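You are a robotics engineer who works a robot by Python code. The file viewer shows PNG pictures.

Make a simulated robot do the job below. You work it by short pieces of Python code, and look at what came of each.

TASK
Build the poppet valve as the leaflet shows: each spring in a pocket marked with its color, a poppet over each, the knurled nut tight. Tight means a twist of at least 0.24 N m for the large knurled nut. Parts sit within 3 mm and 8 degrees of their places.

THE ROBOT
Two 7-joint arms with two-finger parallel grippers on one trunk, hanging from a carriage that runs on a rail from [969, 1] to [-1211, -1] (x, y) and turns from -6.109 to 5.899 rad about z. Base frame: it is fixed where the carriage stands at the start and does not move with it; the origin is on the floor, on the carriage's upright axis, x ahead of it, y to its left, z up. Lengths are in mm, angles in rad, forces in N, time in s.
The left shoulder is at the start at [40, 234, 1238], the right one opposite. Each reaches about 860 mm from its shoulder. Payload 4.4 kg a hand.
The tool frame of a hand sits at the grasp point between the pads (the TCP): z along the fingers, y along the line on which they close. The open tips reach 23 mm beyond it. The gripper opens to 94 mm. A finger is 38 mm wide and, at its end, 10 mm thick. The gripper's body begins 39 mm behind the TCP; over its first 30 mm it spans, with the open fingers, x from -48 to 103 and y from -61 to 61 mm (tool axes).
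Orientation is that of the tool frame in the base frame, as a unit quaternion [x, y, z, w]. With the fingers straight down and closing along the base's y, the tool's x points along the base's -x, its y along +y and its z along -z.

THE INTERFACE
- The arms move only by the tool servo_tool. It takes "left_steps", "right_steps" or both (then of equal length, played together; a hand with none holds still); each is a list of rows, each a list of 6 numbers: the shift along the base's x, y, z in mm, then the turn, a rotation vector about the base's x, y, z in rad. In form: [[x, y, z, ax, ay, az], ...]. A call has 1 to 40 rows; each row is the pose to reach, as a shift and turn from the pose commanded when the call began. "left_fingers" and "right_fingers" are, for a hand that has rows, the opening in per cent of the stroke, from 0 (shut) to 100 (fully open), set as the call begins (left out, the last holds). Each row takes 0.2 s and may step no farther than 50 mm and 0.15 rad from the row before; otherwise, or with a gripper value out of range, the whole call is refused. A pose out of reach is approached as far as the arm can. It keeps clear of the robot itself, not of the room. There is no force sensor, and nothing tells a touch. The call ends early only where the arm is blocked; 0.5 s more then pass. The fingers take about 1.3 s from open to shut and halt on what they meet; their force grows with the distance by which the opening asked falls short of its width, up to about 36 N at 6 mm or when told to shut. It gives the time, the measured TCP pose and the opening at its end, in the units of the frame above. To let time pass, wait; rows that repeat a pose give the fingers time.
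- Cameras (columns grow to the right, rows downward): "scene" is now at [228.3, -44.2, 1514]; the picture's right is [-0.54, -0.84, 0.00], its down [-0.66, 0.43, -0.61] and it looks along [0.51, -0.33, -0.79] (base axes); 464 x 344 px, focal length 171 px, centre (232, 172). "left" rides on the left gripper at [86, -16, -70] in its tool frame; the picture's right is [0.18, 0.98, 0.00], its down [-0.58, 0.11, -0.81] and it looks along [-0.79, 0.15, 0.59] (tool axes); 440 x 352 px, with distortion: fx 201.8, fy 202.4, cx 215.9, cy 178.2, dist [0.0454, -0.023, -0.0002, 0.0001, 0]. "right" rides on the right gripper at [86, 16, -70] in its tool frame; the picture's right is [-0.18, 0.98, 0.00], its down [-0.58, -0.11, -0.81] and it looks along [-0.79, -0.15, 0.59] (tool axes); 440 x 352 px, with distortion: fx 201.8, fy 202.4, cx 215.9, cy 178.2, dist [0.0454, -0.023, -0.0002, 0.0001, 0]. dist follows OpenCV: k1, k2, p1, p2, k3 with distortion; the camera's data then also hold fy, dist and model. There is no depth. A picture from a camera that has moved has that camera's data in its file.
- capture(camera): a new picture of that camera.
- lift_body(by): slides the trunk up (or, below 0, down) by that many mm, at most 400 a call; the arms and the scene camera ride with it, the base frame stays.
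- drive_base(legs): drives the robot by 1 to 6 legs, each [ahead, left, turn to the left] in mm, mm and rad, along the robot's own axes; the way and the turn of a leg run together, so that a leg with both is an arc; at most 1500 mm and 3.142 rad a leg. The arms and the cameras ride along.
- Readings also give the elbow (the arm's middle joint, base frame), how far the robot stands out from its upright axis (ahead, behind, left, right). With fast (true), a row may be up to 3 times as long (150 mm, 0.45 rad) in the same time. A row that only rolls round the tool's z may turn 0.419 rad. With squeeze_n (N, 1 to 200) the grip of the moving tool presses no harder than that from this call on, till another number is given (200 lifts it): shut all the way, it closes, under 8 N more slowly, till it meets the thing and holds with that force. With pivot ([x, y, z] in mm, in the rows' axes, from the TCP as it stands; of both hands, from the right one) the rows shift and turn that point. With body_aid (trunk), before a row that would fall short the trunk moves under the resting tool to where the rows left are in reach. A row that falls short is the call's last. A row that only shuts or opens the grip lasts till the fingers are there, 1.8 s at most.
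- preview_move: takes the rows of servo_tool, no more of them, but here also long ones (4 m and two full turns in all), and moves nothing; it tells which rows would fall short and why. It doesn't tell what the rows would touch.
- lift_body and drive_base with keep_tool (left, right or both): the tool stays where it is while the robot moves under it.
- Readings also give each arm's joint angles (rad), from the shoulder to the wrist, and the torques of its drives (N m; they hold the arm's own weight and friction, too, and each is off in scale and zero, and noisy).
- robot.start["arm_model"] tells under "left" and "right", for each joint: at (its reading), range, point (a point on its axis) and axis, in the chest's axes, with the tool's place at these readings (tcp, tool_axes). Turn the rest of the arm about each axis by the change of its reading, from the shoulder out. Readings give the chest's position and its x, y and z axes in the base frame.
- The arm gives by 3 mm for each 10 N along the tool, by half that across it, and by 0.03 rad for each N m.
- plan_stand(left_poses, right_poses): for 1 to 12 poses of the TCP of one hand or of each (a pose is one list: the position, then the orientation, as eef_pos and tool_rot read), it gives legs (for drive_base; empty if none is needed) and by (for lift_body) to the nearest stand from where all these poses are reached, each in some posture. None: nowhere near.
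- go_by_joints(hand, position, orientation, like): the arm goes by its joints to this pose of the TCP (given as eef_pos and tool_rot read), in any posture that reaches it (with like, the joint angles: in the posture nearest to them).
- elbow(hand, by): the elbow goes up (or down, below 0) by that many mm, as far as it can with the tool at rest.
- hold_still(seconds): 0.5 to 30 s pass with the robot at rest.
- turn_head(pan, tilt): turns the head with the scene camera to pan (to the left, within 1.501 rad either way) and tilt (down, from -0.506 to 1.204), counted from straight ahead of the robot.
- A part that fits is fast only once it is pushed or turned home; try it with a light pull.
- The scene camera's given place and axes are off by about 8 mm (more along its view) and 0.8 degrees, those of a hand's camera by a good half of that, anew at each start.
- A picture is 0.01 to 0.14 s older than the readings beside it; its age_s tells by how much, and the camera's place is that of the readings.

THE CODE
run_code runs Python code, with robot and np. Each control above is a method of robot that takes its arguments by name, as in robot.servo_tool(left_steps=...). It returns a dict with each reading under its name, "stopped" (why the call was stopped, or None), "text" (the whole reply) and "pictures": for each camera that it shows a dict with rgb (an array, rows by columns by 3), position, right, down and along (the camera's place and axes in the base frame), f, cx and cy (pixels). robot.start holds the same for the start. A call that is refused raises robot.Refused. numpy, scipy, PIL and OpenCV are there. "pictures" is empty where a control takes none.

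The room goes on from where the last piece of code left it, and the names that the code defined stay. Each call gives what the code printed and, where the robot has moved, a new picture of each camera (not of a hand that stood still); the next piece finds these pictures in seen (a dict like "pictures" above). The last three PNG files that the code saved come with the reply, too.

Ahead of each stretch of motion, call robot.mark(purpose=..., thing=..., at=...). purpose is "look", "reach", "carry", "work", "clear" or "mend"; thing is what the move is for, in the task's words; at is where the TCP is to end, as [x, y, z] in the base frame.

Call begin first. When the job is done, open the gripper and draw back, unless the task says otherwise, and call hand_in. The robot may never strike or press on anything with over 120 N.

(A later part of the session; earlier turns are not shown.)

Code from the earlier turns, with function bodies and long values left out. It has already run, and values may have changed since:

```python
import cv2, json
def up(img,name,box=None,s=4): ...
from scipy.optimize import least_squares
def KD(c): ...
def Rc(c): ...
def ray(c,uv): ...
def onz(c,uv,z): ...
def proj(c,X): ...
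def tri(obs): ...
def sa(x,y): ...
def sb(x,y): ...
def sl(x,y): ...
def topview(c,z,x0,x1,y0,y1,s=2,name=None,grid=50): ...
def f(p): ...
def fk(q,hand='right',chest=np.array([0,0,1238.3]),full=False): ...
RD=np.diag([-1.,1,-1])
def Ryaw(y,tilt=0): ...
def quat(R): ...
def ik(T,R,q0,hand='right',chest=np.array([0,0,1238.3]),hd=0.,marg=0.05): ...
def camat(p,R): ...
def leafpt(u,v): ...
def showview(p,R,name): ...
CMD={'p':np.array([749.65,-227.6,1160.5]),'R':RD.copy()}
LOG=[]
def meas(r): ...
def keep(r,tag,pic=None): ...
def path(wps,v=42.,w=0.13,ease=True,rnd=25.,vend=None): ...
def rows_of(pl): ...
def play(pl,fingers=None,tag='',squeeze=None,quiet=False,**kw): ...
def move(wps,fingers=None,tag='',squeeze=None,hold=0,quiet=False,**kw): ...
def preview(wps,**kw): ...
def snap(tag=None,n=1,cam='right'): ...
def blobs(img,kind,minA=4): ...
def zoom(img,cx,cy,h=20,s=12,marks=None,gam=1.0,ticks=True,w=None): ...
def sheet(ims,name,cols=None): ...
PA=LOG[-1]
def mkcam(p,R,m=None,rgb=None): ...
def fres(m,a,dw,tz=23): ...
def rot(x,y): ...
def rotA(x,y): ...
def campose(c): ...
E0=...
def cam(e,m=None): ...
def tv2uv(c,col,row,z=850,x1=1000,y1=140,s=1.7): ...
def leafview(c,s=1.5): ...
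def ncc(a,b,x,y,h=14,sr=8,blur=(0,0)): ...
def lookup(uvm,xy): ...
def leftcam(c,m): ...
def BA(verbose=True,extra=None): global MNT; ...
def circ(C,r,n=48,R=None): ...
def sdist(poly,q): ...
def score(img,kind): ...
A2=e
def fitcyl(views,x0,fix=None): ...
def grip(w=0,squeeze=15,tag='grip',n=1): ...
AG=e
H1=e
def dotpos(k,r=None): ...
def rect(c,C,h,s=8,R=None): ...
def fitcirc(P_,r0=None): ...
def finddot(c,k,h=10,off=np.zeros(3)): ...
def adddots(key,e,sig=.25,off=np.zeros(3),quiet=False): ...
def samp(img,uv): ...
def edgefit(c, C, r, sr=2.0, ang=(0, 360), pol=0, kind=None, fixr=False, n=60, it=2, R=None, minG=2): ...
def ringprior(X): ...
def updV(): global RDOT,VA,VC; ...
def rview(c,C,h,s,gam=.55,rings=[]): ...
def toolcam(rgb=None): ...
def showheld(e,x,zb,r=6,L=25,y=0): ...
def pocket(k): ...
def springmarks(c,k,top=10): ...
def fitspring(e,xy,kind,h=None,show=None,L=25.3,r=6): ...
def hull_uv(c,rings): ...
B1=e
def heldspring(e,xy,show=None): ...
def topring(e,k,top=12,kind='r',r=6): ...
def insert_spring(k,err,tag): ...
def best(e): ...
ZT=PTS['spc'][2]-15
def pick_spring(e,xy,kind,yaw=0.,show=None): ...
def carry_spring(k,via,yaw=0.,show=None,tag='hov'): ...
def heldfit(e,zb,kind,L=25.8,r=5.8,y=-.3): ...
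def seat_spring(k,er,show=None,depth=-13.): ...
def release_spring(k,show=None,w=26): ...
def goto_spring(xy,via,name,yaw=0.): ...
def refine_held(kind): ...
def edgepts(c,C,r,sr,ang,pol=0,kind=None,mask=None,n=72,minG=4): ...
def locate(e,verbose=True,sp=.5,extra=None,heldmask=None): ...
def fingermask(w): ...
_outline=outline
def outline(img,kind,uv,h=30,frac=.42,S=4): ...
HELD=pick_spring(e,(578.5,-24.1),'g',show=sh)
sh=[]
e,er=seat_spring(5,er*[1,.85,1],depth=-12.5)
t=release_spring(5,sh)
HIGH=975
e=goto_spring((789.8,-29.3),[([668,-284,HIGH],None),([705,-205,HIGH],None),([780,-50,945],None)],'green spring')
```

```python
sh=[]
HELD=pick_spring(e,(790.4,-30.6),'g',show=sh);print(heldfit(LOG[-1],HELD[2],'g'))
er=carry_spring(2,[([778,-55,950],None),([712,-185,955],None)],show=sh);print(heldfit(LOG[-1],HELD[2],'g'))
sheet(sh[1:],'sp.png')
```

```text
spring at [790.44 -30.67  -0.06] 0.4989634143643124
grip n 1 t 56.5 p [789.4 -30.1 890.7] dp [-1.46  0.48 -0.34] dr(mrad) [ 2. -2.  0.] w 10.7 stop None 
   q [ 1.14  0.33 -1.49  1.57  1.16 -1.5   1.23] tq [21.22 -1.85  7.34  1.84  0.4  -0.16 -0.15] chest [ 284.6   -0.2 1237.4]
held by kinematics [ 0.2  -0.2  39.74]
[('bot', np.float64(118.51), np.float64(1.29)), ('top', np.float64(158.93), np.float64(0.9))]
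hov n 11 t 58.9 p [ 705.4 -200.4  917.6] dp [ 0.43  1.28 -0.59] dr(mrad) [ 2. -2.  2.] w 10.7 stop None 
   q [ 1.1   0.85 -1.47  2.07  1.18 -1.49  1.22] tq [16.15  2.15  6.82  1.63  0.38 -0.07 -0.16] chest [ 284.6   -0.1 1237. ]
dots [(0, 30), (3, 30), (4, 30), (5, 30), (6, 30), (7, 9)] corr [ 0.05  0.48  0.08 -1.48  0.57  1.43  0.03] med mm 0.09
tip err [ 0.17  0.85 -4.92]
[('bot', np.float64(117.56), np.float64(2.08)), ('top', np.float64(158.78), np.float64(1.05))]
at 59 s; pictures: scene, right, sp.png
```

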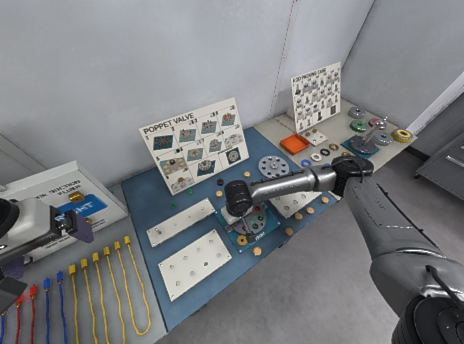

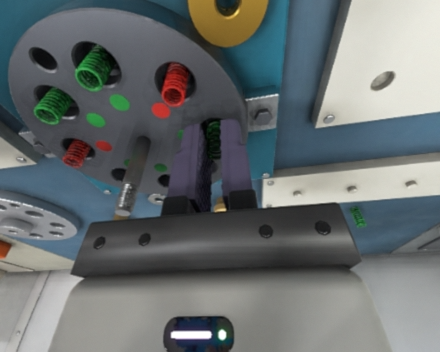

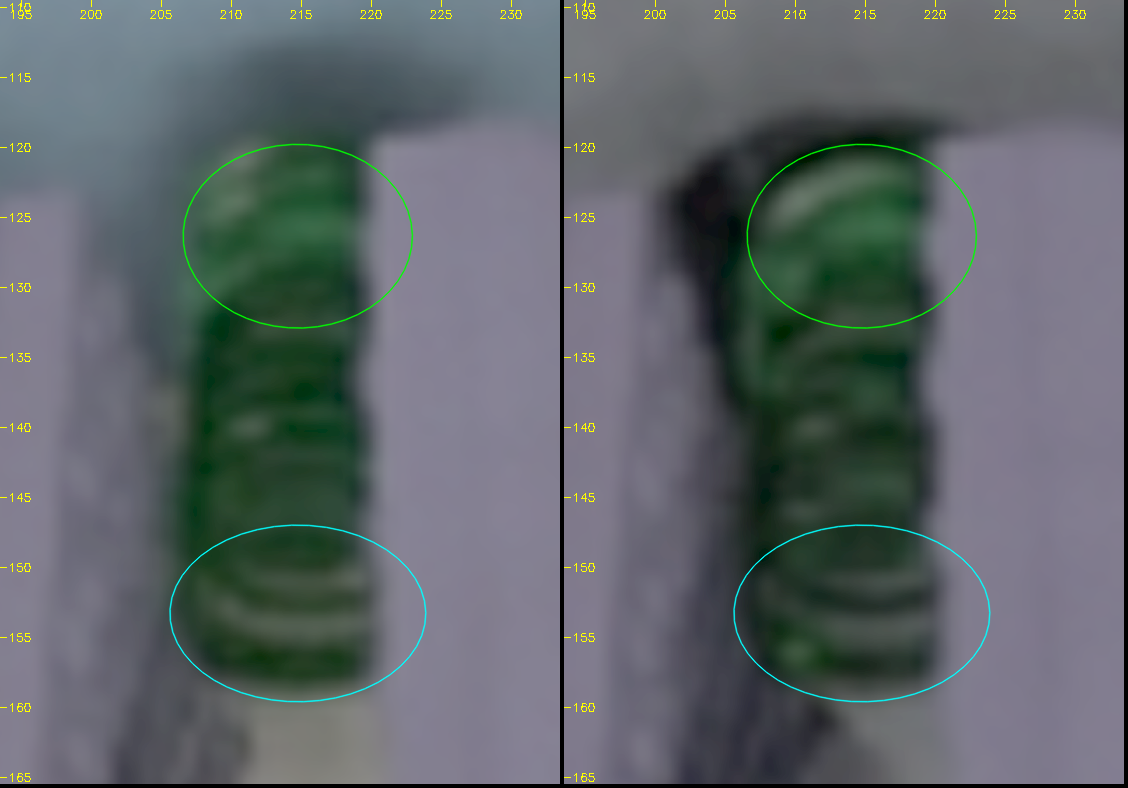

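```python
sh=[];HELD[0]=.7;p,R=LOG[-1]['ba'];er=p+R@HELD-pocket(2)
e,er=seat_spring(2,er*[1,.85,1],depth=-12.5)
assert er[2]<-11.3
t=release_spring(2,sh);assert np.hypot(*t[:2])<2
e=goto_spring((914,-30.3),[([725,-175,950],None),([895,-45,945],None)],'green spring')
print(fitspring(e,(914,-30.3),'g',show=sh,L=25.8,r=5.7))
sheet(sh,'sp.png')
```

```text
in n 4 t 59.8 p [ 705.8 -200.9  910.4] dp [ 0.55  1.39 -0.22] dr(mrad) [ 2. -2.  0.] w 10.7 stop None 
   q [ 1.09  0.85 -1.48  2.06  1.16 -1.48  1.21] tq [16.22  2.07  6.77  1.57  0.34 -0.12 -0.16] chest [ 284.6   -0.1 1237. ]
dots [(0, 25), (3, 30), (4, 30), (5, 30), (6, 30), (7, 9)] corr [ 0.01  0.11 -0.3  -1.4   0.63  1.6   0.04] med mm 0.07
tip err [  0.13  -0.13 -12.86]
rel n 1 t 60.6 p [ 705.9 -200.9  910.4] dp [ 0.65  1.39 -0.22] dr(mrad) [ 2. -2.  2.] w 26.0 stop None 
   q [ 1.09  0.85 -1.48  2.06  1.16 -1.48  1.21] tq [16.65  2.28  6.97  1.68  0.44 -0.17 -0.18] chest [ 284.6   -0.2 1237. ]
dots [(3, 30), (4, 30), (5, 30), (6, 30), (7, 10)] corr [ 0.08  0.17 -0.16 -0.38  0.62  0.98  0.08] med mm 0.11
top [ 0.75  0.29 12.  ] (0.5294117647058824, 33)
hovp n 11 t 63.1 p [914.9 -28.4 910.7] dp [0.9 1.9 0.7] dr(mrad) [ 2. -2.  0.] w 26.0 stop None 
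   q [ 1.24  0.13 -1.45  0.99  1.26 -1.45  0.85] tq [25.   -1.72  5.87  1.58  0.41 -0.07 -0.1 ] chest [ 284.9    1.2 1238.4]
(array([912.28, -29.86,   0.09]), np.float64(0.38184615356227447))
at 63 s; pictures: scene, right, sp.png
```

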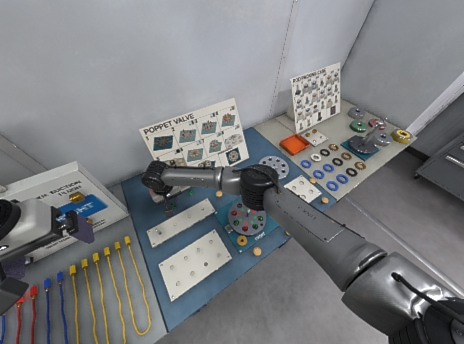

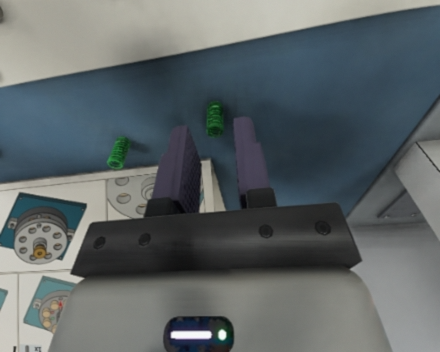

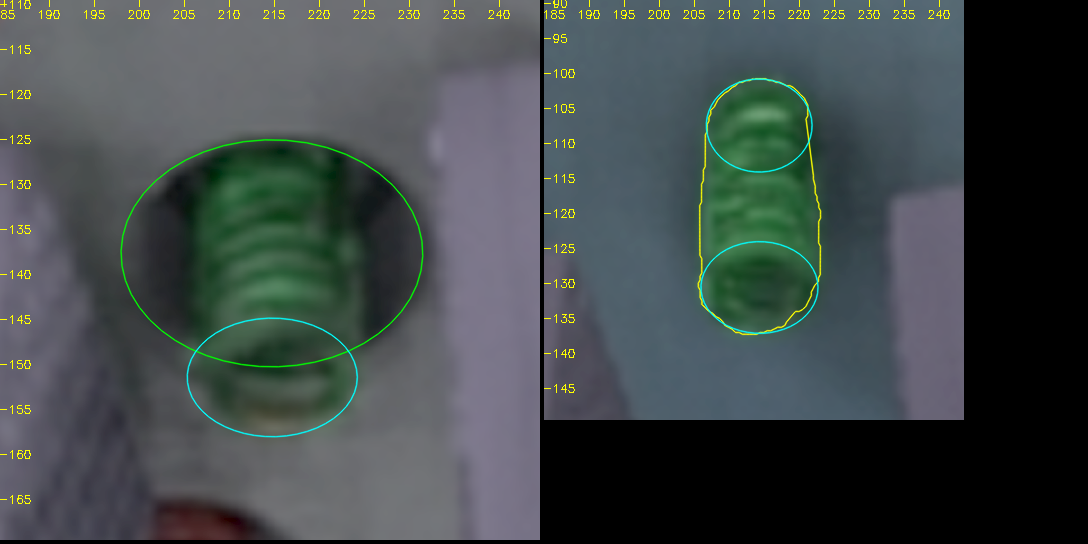

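```python
sh=[]
HELD=pick_spring(e,(912.3,-29.9),'g',show=sh);print(heldfit(LOG[-1],HELD[2],'g'))
er=carry_spring(0,[([895,-55,950],None),([770,-235,955],None)],show=sh);print(heldfit(LOG[-1],HELD[2],'g'))
sheet(sh[1:],'sp.png')
```

```text
spring at [912.27 -29.87   0.09] 0.3777650050674903
grip n 1 t 65.2 p [913.3 -29.4 892.3] dp [1.22 0.5  1.26] dr(mrad) [2. 0. 2.] w 11.1 stop None 
   q [ 1.21  0.12 -1.46  0.96  1.24 -1.42  0.84] tq [24.76 -2.5   5.86  1.18  0.43 -0.13 -0.16] chest [ 284.7    1.2 1238.4]
held by kinematics [ 0.27 -0.5  39.95]
[('bot', np.float64(118.26), np.float64(1.33)), ('top', np.float64(160.47), np.float64(-0.89))]
hov n 13 t 68.1 p [ 755.7 -252.6  918.2] dp [-0.98  0.77 -0.21] dr(mrad) [2. 0. 2.] w 11.0 stop None 
   q [ 1.12  0.9  -1.44  1.9   1.24 -1.45  1.  ] tq [16.83  3.02  7.4   1.56  0.34 -0.06 -0.11] chest [ 285.1    0.2 1237. ]
dots [(0, 23), (1, 30), (2, 30), (5, 14), (6, 30), (7, 28)] corr [ 0.19 -0.09 -0.33 -0.44 -0.02  1.44  0.11] med mm 0.02
tip err [ 0.08  0.16 -5.38]
[('bot', np.float64(118.31), np.float64(1.29)), ('top', np.float64(160.42), np.float64(-0.84))]
at 68 s; pictures: scene, right, sp.png
```

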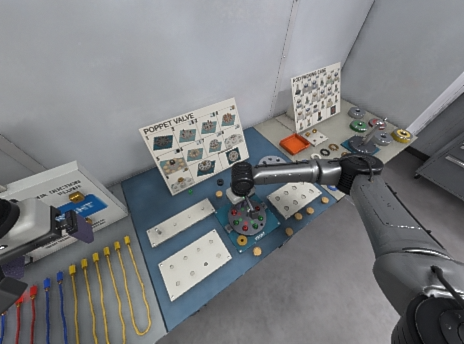

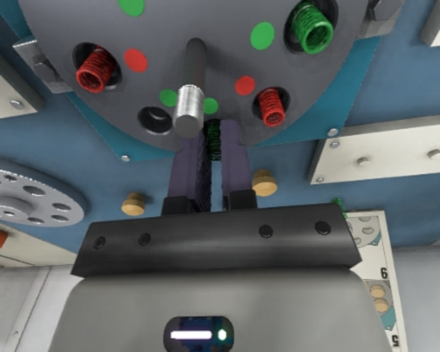

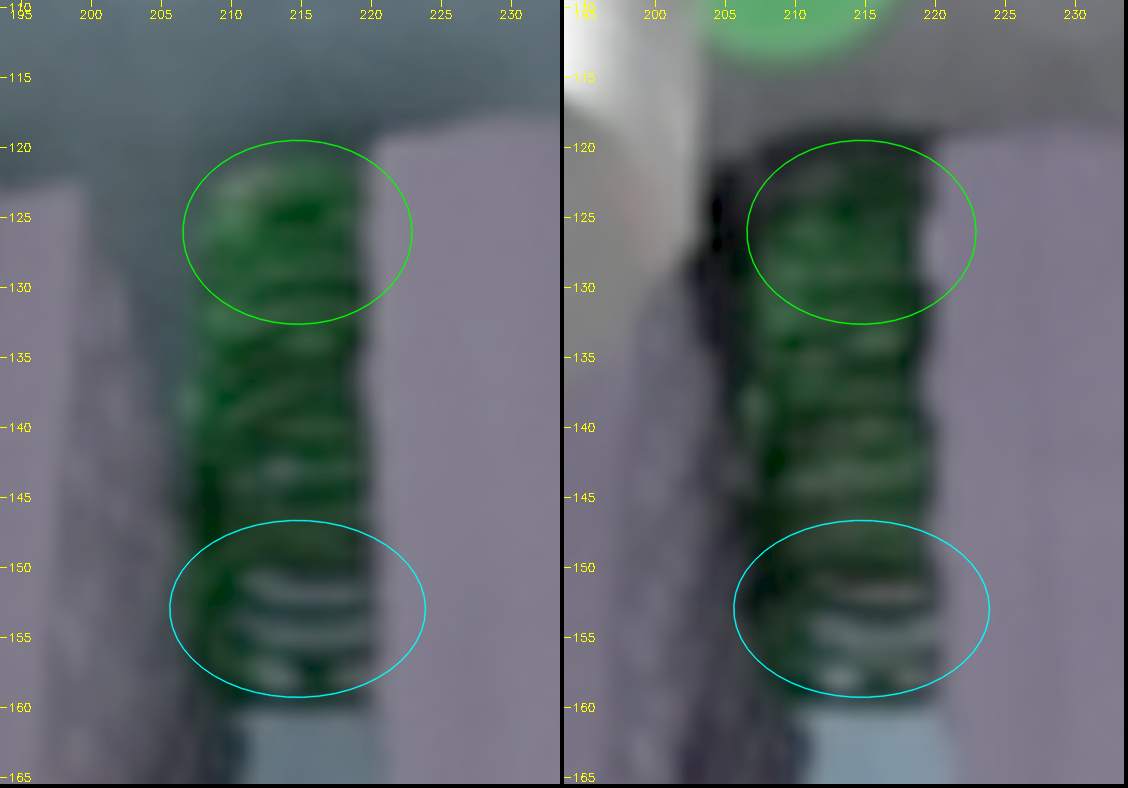

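```python
sh=[];HELD=np.array([-.3,-.3,39.6]);p,R=LOG[-1]['ba'];er=p+R@HELD-pocket(0)
e,er=seat_spring(0,er*[1,.85,1],depth=-12.5)
assert er[2]<-11.3
t=release_spring(0,sh);assert np.hypot(*t[:2])<2.2
e=goto_spring((932,-116),[([780,-235,950],None),([915,-128,945],None)],'green spring')
print(fitspring(e,(932,-116),'g',show=sh,L=25.8,r=5.7))
sheet(sh,'sp.png')
```

```text
in n 4 t 69.1 p [ 755.5 -253.   912.3] dp [-0.63  0.49  1.36] dr(mrad) [2. 0. 2.] w 11.0 stop None 
   q [ 1.11  0.9  -1.45  1.89  1.23 -1.44  1.  ] tq [16.73  1.68  7.11  0.85  0.25  0.27 -0.11] chest [ 285.     0.1 1237. ]
dots [(0, 22), (1, 30), (2, 30), (5, 17), (6, 30), (7, 30)] corr [-0.01  0.14  0.16 -0.26  0.42  0.77  0.11] med mm 0.02
tip err [ -0.01   0.1  -11.58]
rel n 1 t 69.9 p [ 757.7 -251.7  910.9] dp [ 1.57  1.79 -0.04] dr(mrad) [0. 0. 4.] w 25.9 stop None 
   q [ 1.11  0.89 -1.45  1.89  1.23 -1.44  1.  ] tq [16.98  3.65  7.59  1.63  0.4  -0.06 -0.15] chest [ 285.1    0.2 1237. ]
dots [(0, 25), (1, 30), (2, 30), (5, 17), (6, 30), (7, 23)] corr [ 0.17  0.63 -0.39 -0.1   0.    0.59  0.12] med mm 0.03
top [ 0.36  0.01 12.  ] (0.6470588235294118, 33)
hovp n 10 t 72.1 p [ 934.2 -115.6  908.2] dp [ 2.2  0.4 -1.8] dr(mrad) [0. 2. 4.] w 25.9 stop None 
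   q [ 1.23  0.28 -1.41  1.02  1.26 -1.45  0.73] tq [24.55 -0.75  6.12  1.43  0.34 -0.08 -0.11] chest [ 285.1    0.5 1239.5]
(array([ 933.83, -115.74,    0.02]), np.float64(0.32102396866564104))
at 72 s; pictures: scene, right, sp.png
```

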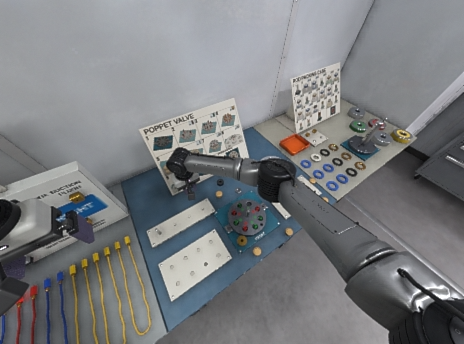

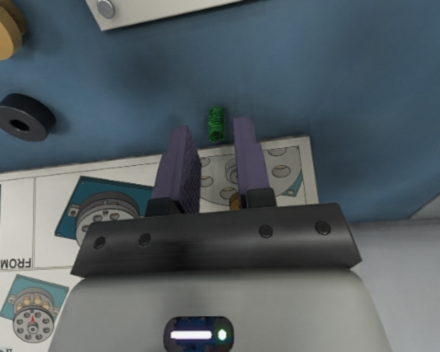

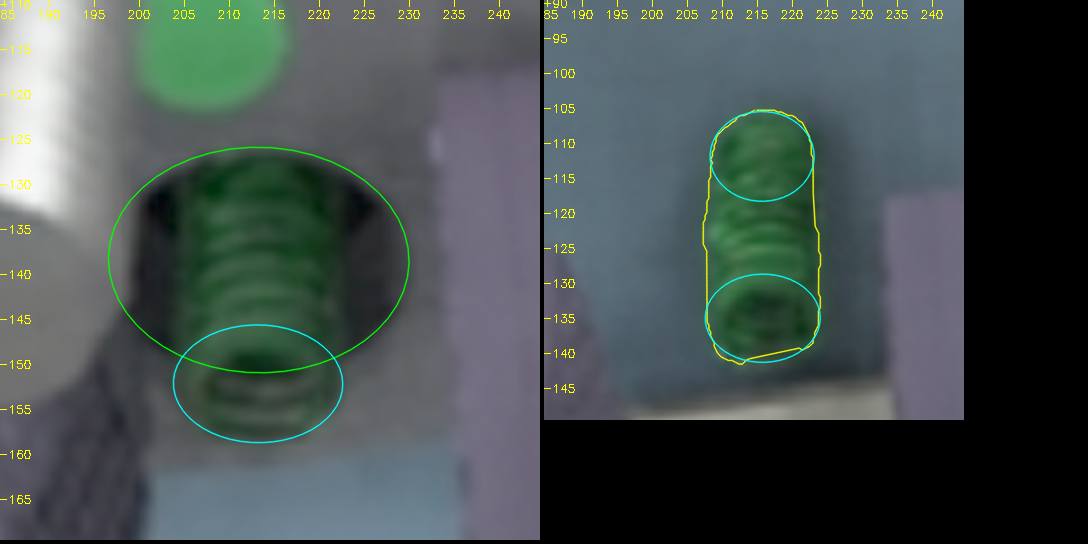

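```python
sh=[]
HELD=pick_spring(e,(933.8,-115.7),'g',show=sh);print(heldfit(LOG[-1],HELD[2],'g'))
er=carry_spring(7,[([912,-138,950],None),([760,-277,955],None)],show=sh);print(heldfit(LOG[-1],HELD[2],'g'))
sheet(sh[1:],'sp.png')
```

```text
spring at [ 933.85 -115.74   -0.01] 0.3264959596249304
grip n 1 t 74.2 p [ 934.4 -115.9  891.5] dp [ 0.81 -0.38  0.46] dr(mrad) [0. 2. 4.] w 10.9 stop None 
   q [ 1.2   0.26 -1.42  0.98  1.25 -1.42  0.71] tq [24.88 -0.97  5.88  1.16  0.41 -0.17 -0.14] chest [ 285.1    0.5 1239.5]
held by kinematics [-0.22 -0.24 39.78]
[('bot', np.float64(120.67), np.float64(-0.54)), ('top', np.float64(160.52), np.float64(-0.74))]
hov n 12 t 77.1 p [ 740.8 -289.6  919.8] dp [-0.24  0.3   1.56] dr(mrad) [0. 2. 4.] w 10.9 stop None 
   q [ 1.1   1.   -1.44  1.94  1.24 -1.42  0.94] tq [16.69  4.35  7.64  1.35  0.43 -0.24 -0.09] chest [ 285.     0.5 1240. ]
dots [(0, 22), (1, 30), (2, 30), (3, 17), (5, 30), (6, 30), (7, 23)] corr [-0.09  0.03 -0.25 -0.26 -0.46  0.39  0.11] med mm 0.01
tip err [-0.1   0.23 -4.78]
[('bot', np.float64(118.57), np.float64(1.21)), ('top', np.float64(160.87), np.float64(-1.09))]
at 77 s; pictures: scene, right, sp.png
```

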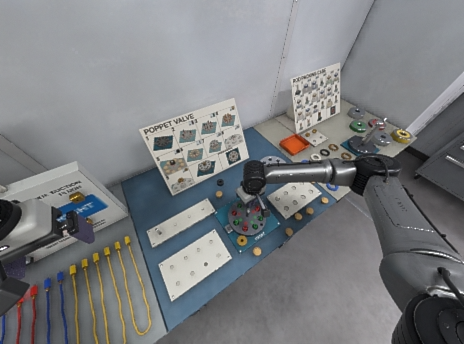

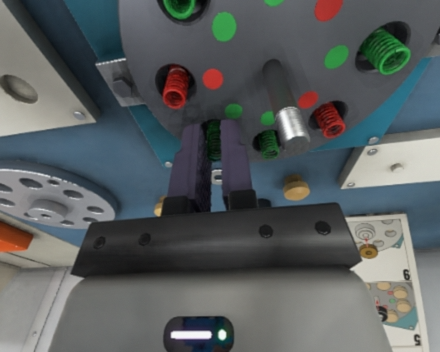

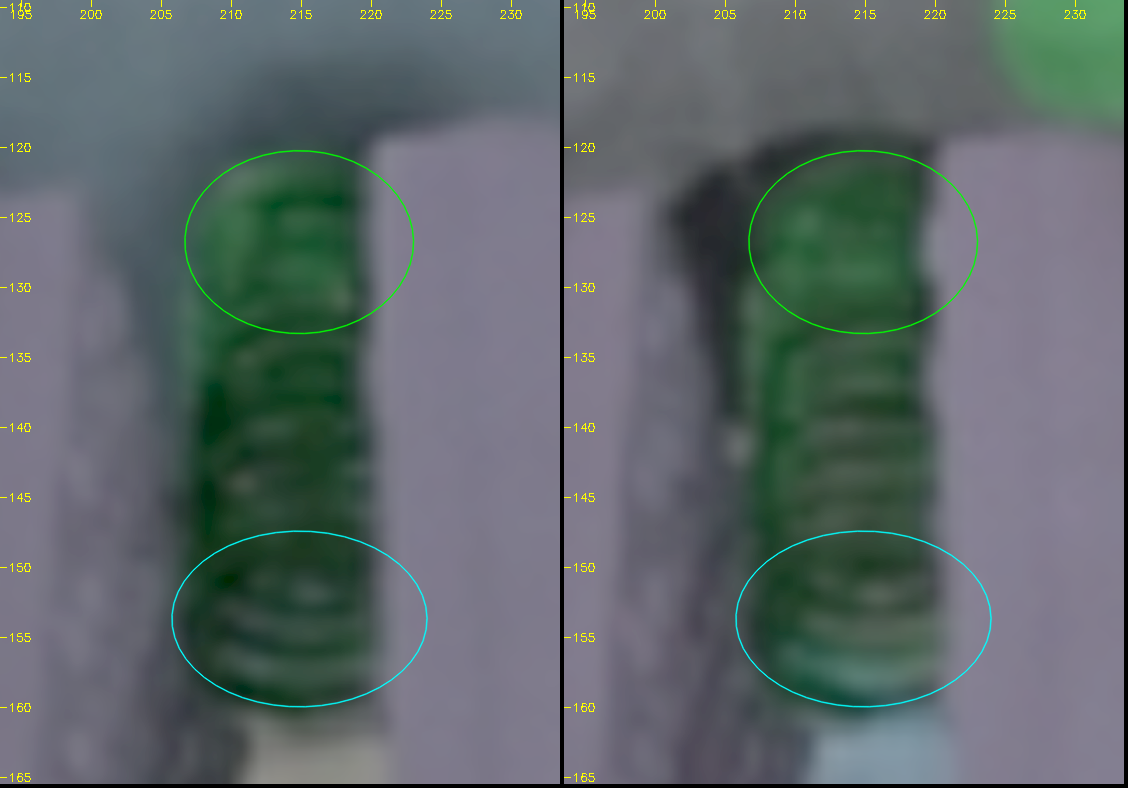

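```python
sh=[];HELD[0]=-.6;p,R=LOG[-1]['ba'];er=p+R@HELD-pocket(7)
e,er=seat_spring(7,er*[1,.85,1],depth=-12.3)
assert er[2]<-11.2
t=release_spring(7,sh)
sheet(sh,'sp.png')
B1g=[l for l in LOG if l['tag']=='Bg'][0]
sheet([zoom(AG['pic']['rgb'],66,72,42,7,gam=.8),zoom(B1['pic']['rgb'],40,106,42,7,gam=.8),zoom(H1['pic']['rgb'],301,177,21,14,gam=.8),zoom(e['pic']['rgb'],296,193,21,14,gam=.8)],'pp.png',2)
```

```text
in n 4 t 77.9 p [ 740.6 -288.8  911.4] dp [-0.2   1.27  0.68] dr(mrad) [0. 2. 4.] w 10.9 stop None 
   q [ 1.09  0.99 -1.44  1.93  1.23 -1.41  0.94] tq [15.95  3.14  7.19  1.13  0.31 -0.08 -0.14] chest [ 285.1    0.5 1240. ]
dots [(0, 22), (1, 30), (2, 30), (3, 19), (4, 9), (5, 30), (6, 30), (7, 16)] corr [ 0.25 -0.21  0.1  -0.42 -0.16  0.34  0.11] med mm 0.02
tip err [  0.42   0.12 -12.11]
rel n 1 t 78.7 p [ 740.6 -288.8  911.3] dp [-0.2   1.27  0.58] dr(mrad) [0. 2. 4.] w 26.3 stop None 
   q [ 1.09  0.99 -1.44  1.93  1.23 -1.41  0.94] tq [16.29  4.03  7.32  1.48  0.37 -0.16 -0.13] chest [ 285.1    0.5 1240. ]
dots [(0, 23), (1, 30), (2, 30), (3, 19), (4, 9), (5, 30), (6, 30), (7, 17)] corr [ 0.27 -0.26 -0.05 -0.51 -0.36  0.29  0.11] med mm 0.02
top [ 0.16 -0.57 12.  ] (0.8235294117647058, 33)
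at 79 s; pictures: scene, right, sp.png, pp.png
```

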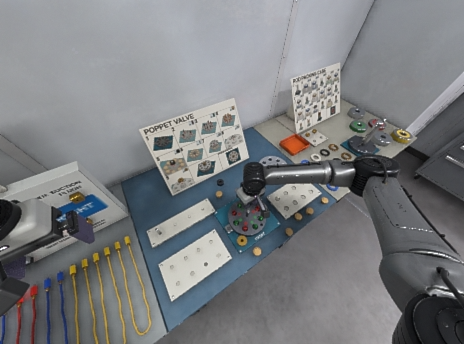

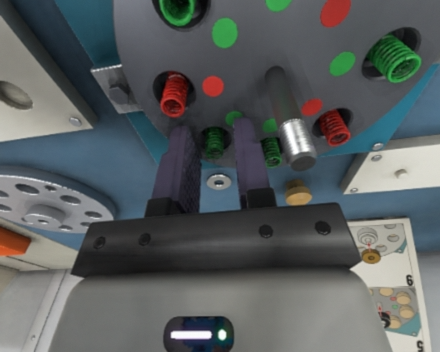

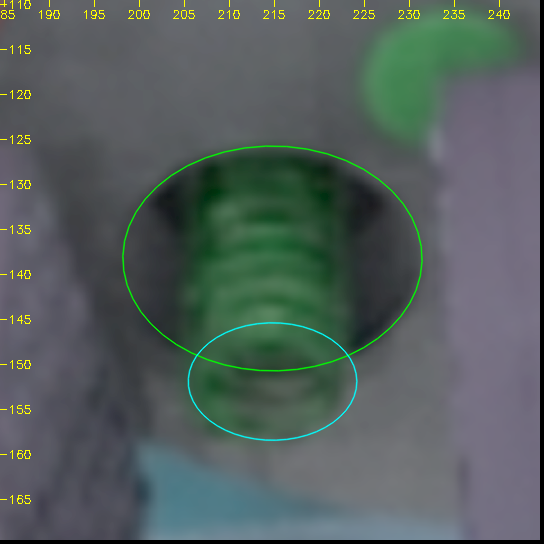

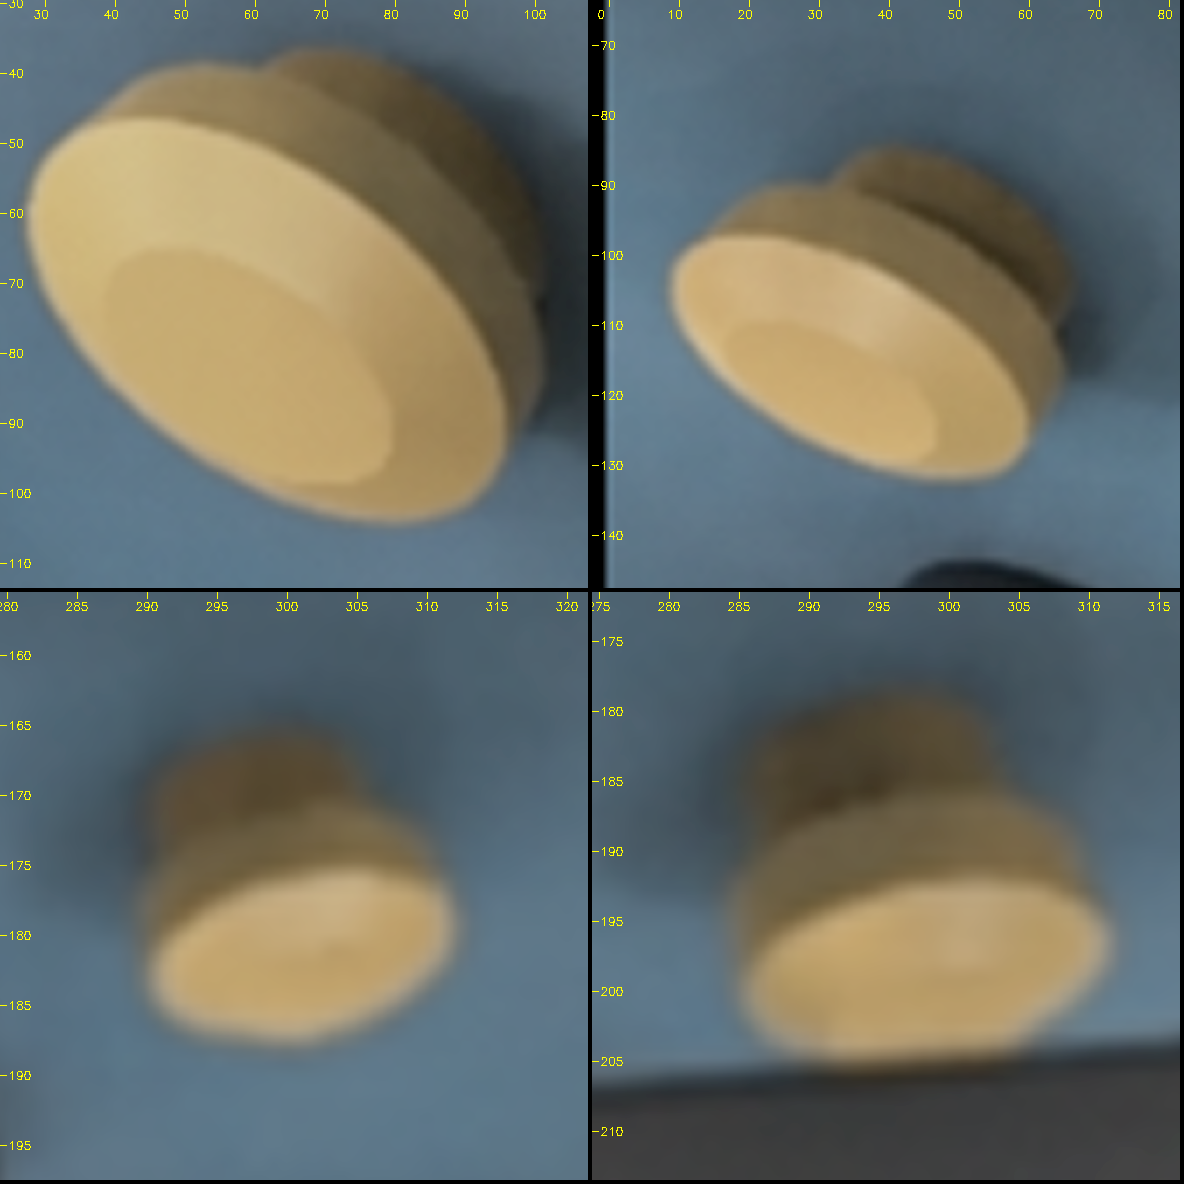

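```python
def azim(c,C):
    d=np.array(c['position'])-C;return np.degrees(np.arctan2(d[1],d[0]))
def ringobs(c,xy,z0,rings,sr,mask=None,minG=3):
    out=[]
    for i,(r,h,a0,a1) in enumerate(rings):
        C=np.array([xy[0],xy[1],z0+h]);a=azim(c,C)
        U=edgepts(c,C,r,sr,(a+a0,a+a1),mask=mask,minG=minG)
        out.append(U)
    return out
def poprings(g): 
    rh,h2,h1,rs,rt,h3=g
    return [(rh,h2,-125,125),(rh,h1,-75,75),(rs,0,-55,55),(rt,h3,-110,110)]
PG=np.array([13.5,19,12,9.5,8.2,22.])
pv=[(PA,0),(A2,0),(AG,0),(B1,1),(B1g,1),(H1,1),(LOG[-1],1)]
x=np.r_[PG,877,-382,ZT,857.5,-216.5,ZT]
for sr in (2.5,1.5,1.):
    ob=[ringobs(cam(e),x[6+3*j:8+3*j],x[8+3*j],poprings(x[:6]),sr,fingermask(e['w'])) for e,j in pv]
    def f(x):
        r=[]
        for (e,j),o in zip(pv,ob):
            c=cam(e)
            for (rr,h,_,_),U in zip(poprings(x[:6]),o):
                if len(U): r.append(np.linalg.norm(onz(c,U,x[8+3*j]+h)[:,:2]-x[6+3*j:8+3*j],axis=1)-rr)
        return np.concatenate(r+[(x[[8,11]]-ZT)*1])
    s=least_squares(f,x,loss='cauchy',f_scale=.3);x=s.x;print(x,np.median(abs(s.fun)),ZT)
PG=x[:6].copy()
def popmarks(c,xy,z0,R=None): return [(proj(c,circ([xy[0],xy[1],z0+h],r)),(0,255,255),'l') for r,h,_,_ in poprings(PG)]
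sheet([zoom(e['pic']['rgb'],*proj(cam(e),[*x[6+3*j:8+3*j],864]),42,7,gam=.8,marks=popmarks(cam(e),x[6+3*j:8+3*j],x[8+3*j])) for e,j in [pv[2],pv[3],pv[0],pv[6]]],'pp.png',2)
```

```text
[  13.59   20.01   12.1    10.11    7.96   24.    876.89 -381.88  850.17  856.83 -216.32  850.75] 0.11269432484468389 851.3393726172804
[  13.59   20.36   12.39    9.96    7.99   24.46  876.89 -381.88  849.82  856.82 -216.33  850.41] 0.10310328506030864 851.3393726172804
[  13.6    20.43   12.48    9.95    7.99   24.53  876.9  -381.9   849.72  856.84 -216.35  850.34] 0.0977909093489302 851.3393726172804
at 79 s; pictures: pp.png
```

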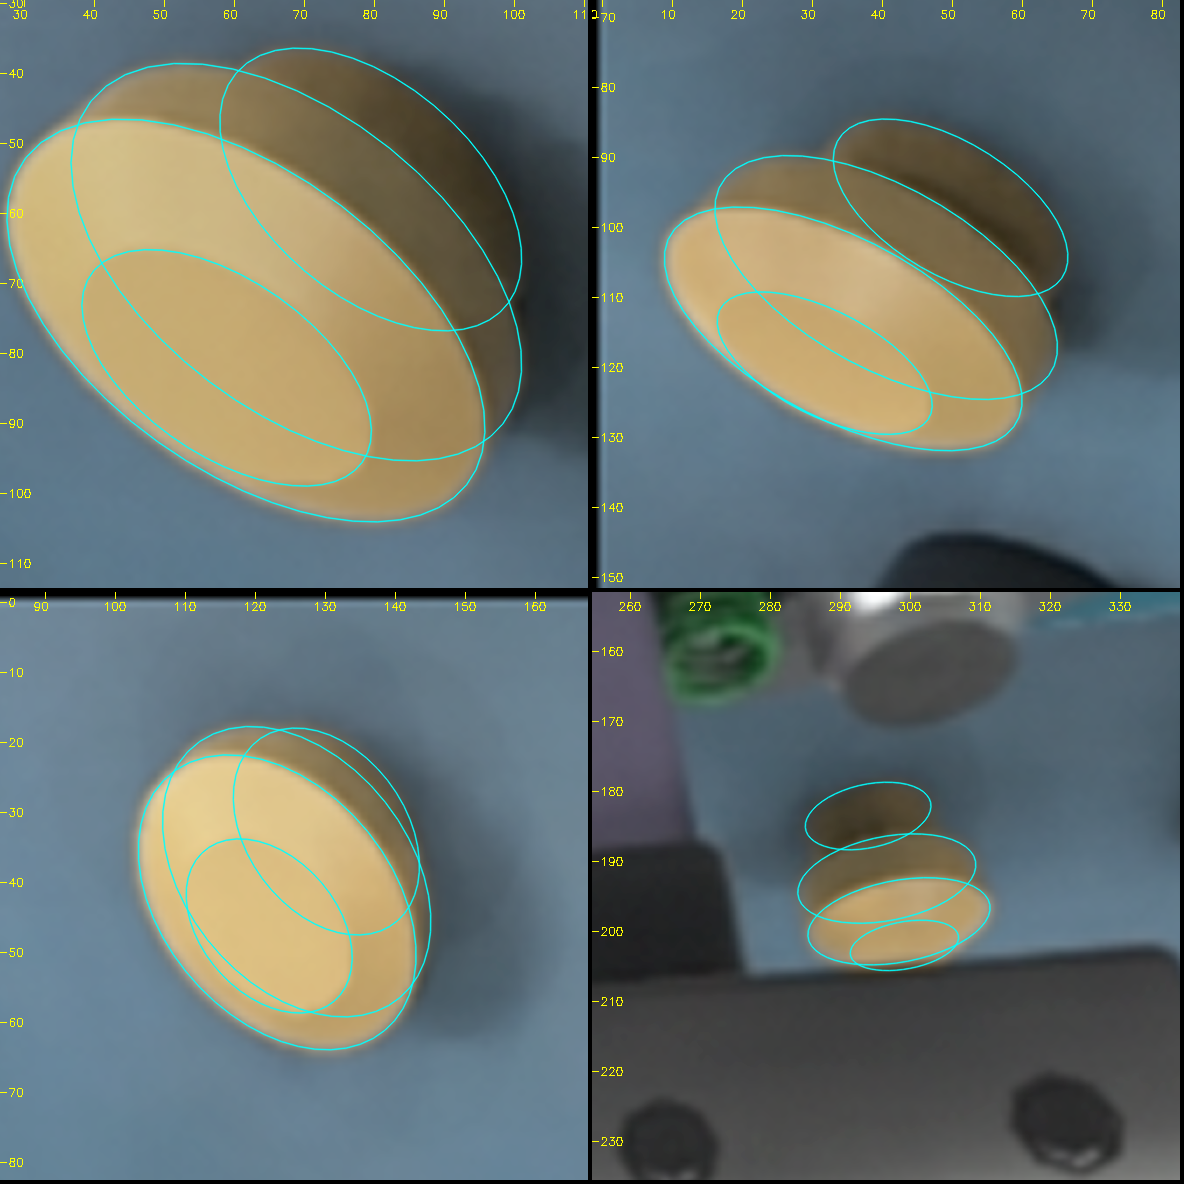

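```python
PG=np.array([13.58,20.1,12.15,9.85,8.,24.15]);ZP=850.5
def fitpop(e,xy,z0=None,show=None,sz=.7,c=None,srs=(4,2,1.1)):
    c=c or cam(e);z0=ZP if z0 is None else z0;x=np.r_[xy[0],xy[1],z0];mk=fingermask(e['w'])
    for sr in srs:
        rg=poprings(PG)
        if sr>3:
            C=np.r_[x[:2],x[2]+PG[1]];a=azim(c,C)
            ob=[edgepts(c,C,PG[0],sr,(a+75,a+285),-1,'p',mk),[],[],[]]
            if len(ob[0])<8: continue
        else: ob=ringobs(c,x[:2],x[2],rg,sr,mk)
        def f(x):
            return np.concatenate([(np.linalg.norm(onz(c,U,x[2]+h)[:,:2]-x[:2],axis=1)-rr)/.3 for (rr,h,_,_),U in zip(rg,ob) if len(U)]+[[(x[2]-z0)/sz*2]])
        s=least_squares(f,x,loss='cauchy',f_scale=1.);x=s.x
    if show is not None: show.append(zoom(c['rgb'],*proj(c,[x[0],x[1],x[2]+12]),36,8,gam=.8,marks=popmarks(c,x[:2],x[2])))
    return x,round(.3*np.median(abs(s.fun)),2),[len(o) for o in ob]
POP={'P1':(856.8,-216.3),'P2':(876.9,-381.9),'P3':(585,-209),'P4':(570,-349),'P5':(594,-424),'P6':(584,-483),'P7':(581,-569),'P8':(672,-608)}
sh=[]
for n in POP:
    if n in('P1','P2'):continue
    c=cam(E0);uv=proj(c,[*POP[n],866]);o=outline(c['rgb'],'p',uv,h=16,frac=.5)
    s=least_squares(lambda x:sdist(hull_uv(c,[circ([x[0],x[1],ZP+h],r+x[2]) for r,h,_,_ in poprings(PG)]),o),[*POP[n],0],loss='soft_l1',f_scale=.3)
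    print(n,s.x,np.std(s.fun).round(2));POP[n]=tuple(s.x[:2])
def goto_pop(n,via,yaw):
    xy=POP[n];robot.mark(purpose="reach",thing="poppet",at=[xy[0],xy[1],887])
    p=CMD['p'];R=Ryaw(yaw)
    W=[([p[0],p[1],p[2]+26],None,25)]+via+[([xy[0],xy[1],932],R),([xy[0],xy[1],908],None,25)]
    pl=path(W);pl+=[pl[-1]]
    return pl
pl=goto_pop('P2',[([765,-305,955],Ryaw(-.15))],-np.pi/2)
print(len(pl),robot.preview_move(right_steps=rows_of(pl))['text'])
```

```text
P3 [ 583.32 -209.29    0.14] 0.19
P4 [ 570.8  -354.69   -0.14] 0.21
P5 [ 595.65 -430.87   -1.19] 0.47
P6 [ 586.17 -489.68   -0.97] 0.44
P7 [ 583.73 -581.06   -0.82] 0.33
P8 [ 682.44 -619.21   -1.95] 0.72
17 every row is in reach
at 79 s; pictures: scene
```

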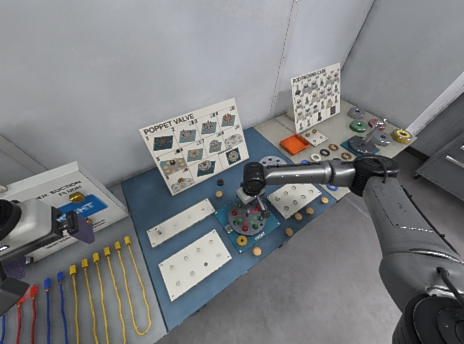

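```python
e=play(pl,fingers=35,tag='hovP2');e=snap('hovP2',2);HP2=e
sh=[];print(fitpop(e,POP['P2'],show=sh),POP['P2'])
sheet(sh,'pp.png')
```

```text
hovP2 n 17 t 82.3 p [ 876.2 -380.9  907.3] dp [-0.7  1.  -0.7] dr(mrad) [ 0.   -2.83 -0.  ] w 35.3 stop None 
   q [ 1.12  0.84 -1.31  1.3   1.3  -1.42  2.02] tq [20.72  4.46  7.36  0.96  0.28 -0.08 -0.13] chest [ 285.2   -0.1 1238.1]
(array([ 876.26, -382.55,  850.89]), np.float64(0.1), [50, 28, 23, 38]) (876.9, -381.9)
at 82 s; pictures: scene, right, pp.png
```

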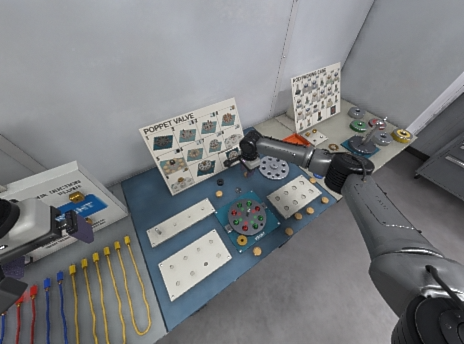

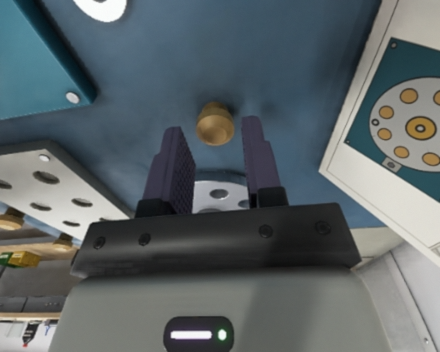

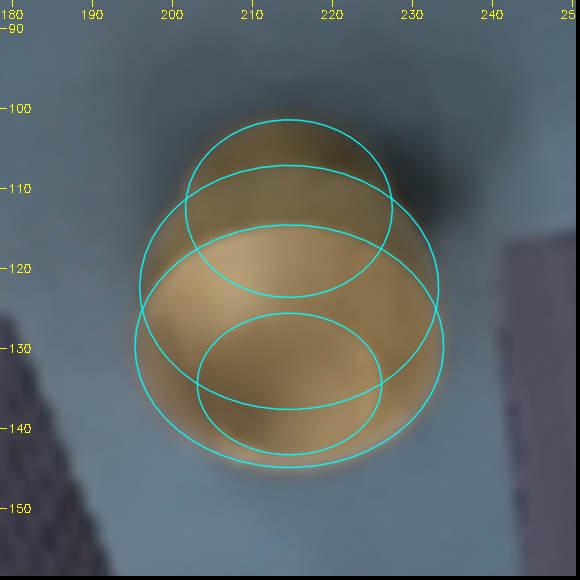

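```python
def heldpop(e,show=None,z0=None):
    c=mkcam(np.zeros(3),RD,rgb=e['pic']['rgb'])
    x,m,n=fitpop(e,(0,-.3),z0=z0 if z0 is not None else ZP-best(e)[0][2],c=c,srs=(2,1.3,1.),show=show,sz=.5)
    h=RD.T@x;print('held',h,m,n);return h
def pick_pop(e,n,yaw,show=None,hz=13.):
    x,m,k=fitpop(e,POP[n],show=show);print('poppet at',x,m,k)
    assert np.hypot(x[0]-POP[n][0],x[1]-POP[n][1])<7 and m<.25 and k[0]>25
    R=Ryaw(yaw);off=best(e)[0]-CMD['p']
    tg=np.array([x[0],x[1],ZP+23+hz])-R@[0,-.3,0]-off*[.5,.5,0]
    move([(np.r_[tg[:2],ZP+23+26],R,12),(tg,None,14)],tag='dn',hold=1,quiet=True)
    e=grip(0,20);assert 24<e['w']<28.5
    e=snap('gp',2);print('kin',best(e)[1].T@(np.r_[x[:2],ZP]-best(e)[0]))
    return heldpop(e,show)
sh=[];HELD=pick_pop(HP2,'P2',-np.pi/2,sh);sheet(sh,'pp.png')
```

```text
poppet at [ 876.26 -382.55  850.89] 0.1 [50, 28, 23, 38]
grip n 1 t 84.6 p [ 875.1 -383.1  886.9] dp [-1.52 -0.3   0.4 ] dr(mrad) [ 1.41 -4.24 -0.  ] w 26.1 stop None 
   q [ 1.09  0.82 -1.31  1.27  1.29 -1.38  2.  ] tq [20.47  4.49  7.14  0.92  0.4  -0.11 -0.17] chest [ 285.3   -0.3 1238.1]
kin [ 0.34 -0.16 35.95]
held [ 1.67 -0.03 34.86] 0.11 [18, 20, 22, 28]
at 85 s; pictures: scene, right, pp.png
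```

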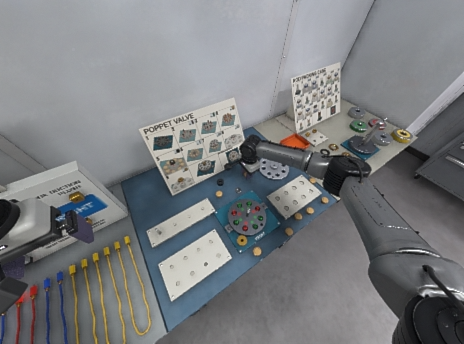

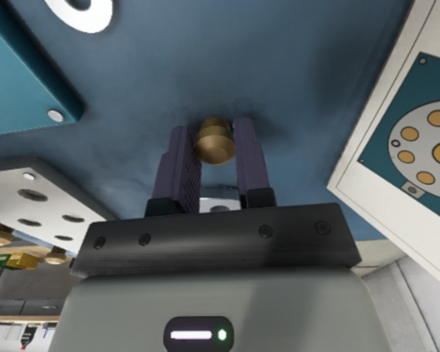

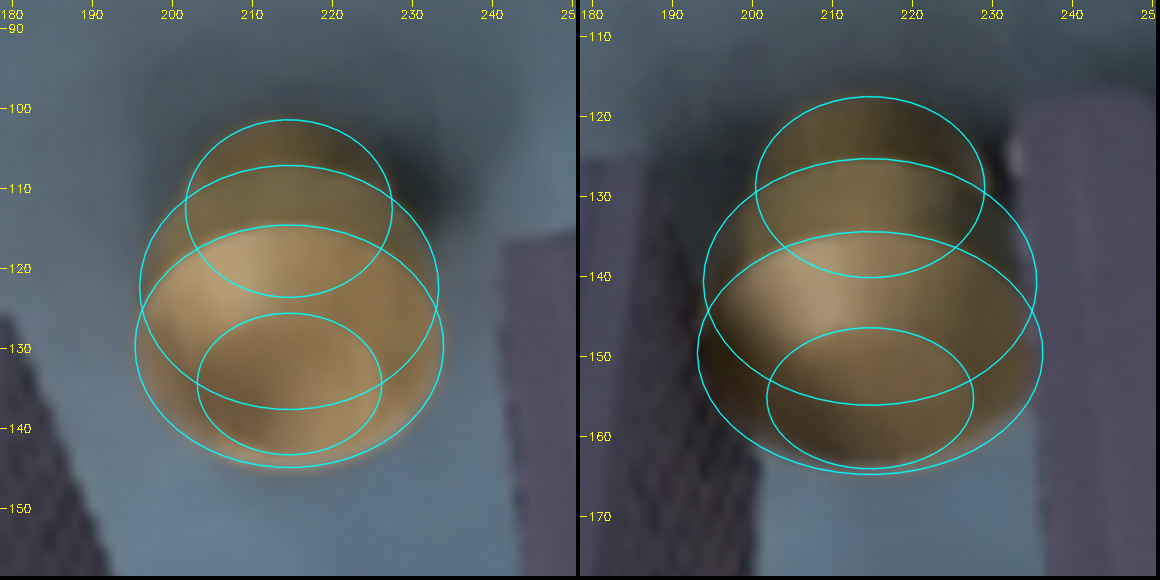

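```python
def fitpop(e,xy,z0=None,show=None,sz=.7,c=None,srs=(4,2,1.1)):
    c=c or cam(e);z0=ZP if z0 is None else z0;x=np.r_[xy[0],xy[1]];mk=fingermask(e['w']);rg=poprings(PG)
    for sr in srs:
        if sr>3:
            C=np.r_[x,z0+PG[1]];a=azim(c,C)
            ob=[edgepts(c,C,PG[0],sr,(a+75,a+285),-1,'p',mk),[],[],[]]
            if len(ob[0])<8: continue
        else: ob=ringobs(c,x,z0,rg,sr,mk)
        f=lambda x:np.concatenate([(np.linalg.norm(onz(c,U,z0+h)[:,:2]-x,axis=1)-rr)/.3 for (rr,h,_,_),U in zip(rg,ob) if len(U)])
        s=least_squares(f,x,loss='cauchy',f_scale=1.);x=s.x
    if show is not None: show.append(zoom(c['rgb'],*proj(c,[x[0],x[1],z0+12]),36,8,gam=.8,marks=popmarks(c,x,z0)))
    return np.r_[x,z0],round(.3*np.median(abs(s.fun)),2),[len(o) for o in ob]
ZP=850.8
GP2=LOG[-1];HELD=heldpop(GP2)
def popmask(h):
    c=toolcam();m=np.zeros((352,440),np.uint8)
    cv2.fillConvexPoly(m,np.round(hull_uv(c,[circ([h[0],h[1],h[2]-hh],r+1) for r,hh,_,_ in poprings(PG)])).astype(np.int32),1);return m
def carry_pop(k,via,yaw,show=None,tag='hovk',hov=15.5):
    R=Ryaw(yaw);tg=pocket(k)+[0,0,hov]-R@HELD
    robot.mark(purpose="carry",thing="poppet",at=list(tg-[0,0,hov+4]))
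    p=CMD['p']
    e=move([([p[0],p[1],918],None,25)]+via+[(tg+[0,0,22],R),(tg,None,14)],tag=tag,hold=1)
    e=snap(tag,2);h=heldpop(e,show,-HELD[2]);p,R=locate(e,heldmask=popmask(HELD));er=p+R@h-pocket(k);print('tip err',er)
    return e,er
sh=[]
e,er=carry_pop(0,[([858,-362,955],None),([772,-268,960],None)],-np.pi/2,sh)
c=cam(e);sh.append(zoom(c['rgb'],215,120,36,8,gam=.7,marks=springmarks(c,0,12)))
sheet(sh,'pp.png')
```

```text
held [ 0.99 -0.15 35.65] 0.1 [18, 19, 22, 27]
hovk n 10 t 86.8 p [ 757.2 -254.3  935. ] dp [0.64 0.36 0.39] dr(mrad) [ 1.41 -4.24 -0.  ] w 26.1 stop None 
   q [ 1.08  0.9  -1.34  1.92  1.23 -1.52  2.56] tq [17.03  3.25  7.62  1.43  0.29 -0.05 -0.14] chest [ 285.2   -0.2 1237.6]
held [ 1.02 -0.17 35.65] 0.11 [18, 20, 21, 27]
dots [(0, 22), (1, 30), (2, 30), (3, 30), (4, 30), (5, 12)] corr [ 1.34  0.48  0.04  0.29  0.71  1.23 -0.09] med mm 0.08
tip err [ 1.67  0.77 15.57]
at 87 s; pictures: scene, right, pp.png
```

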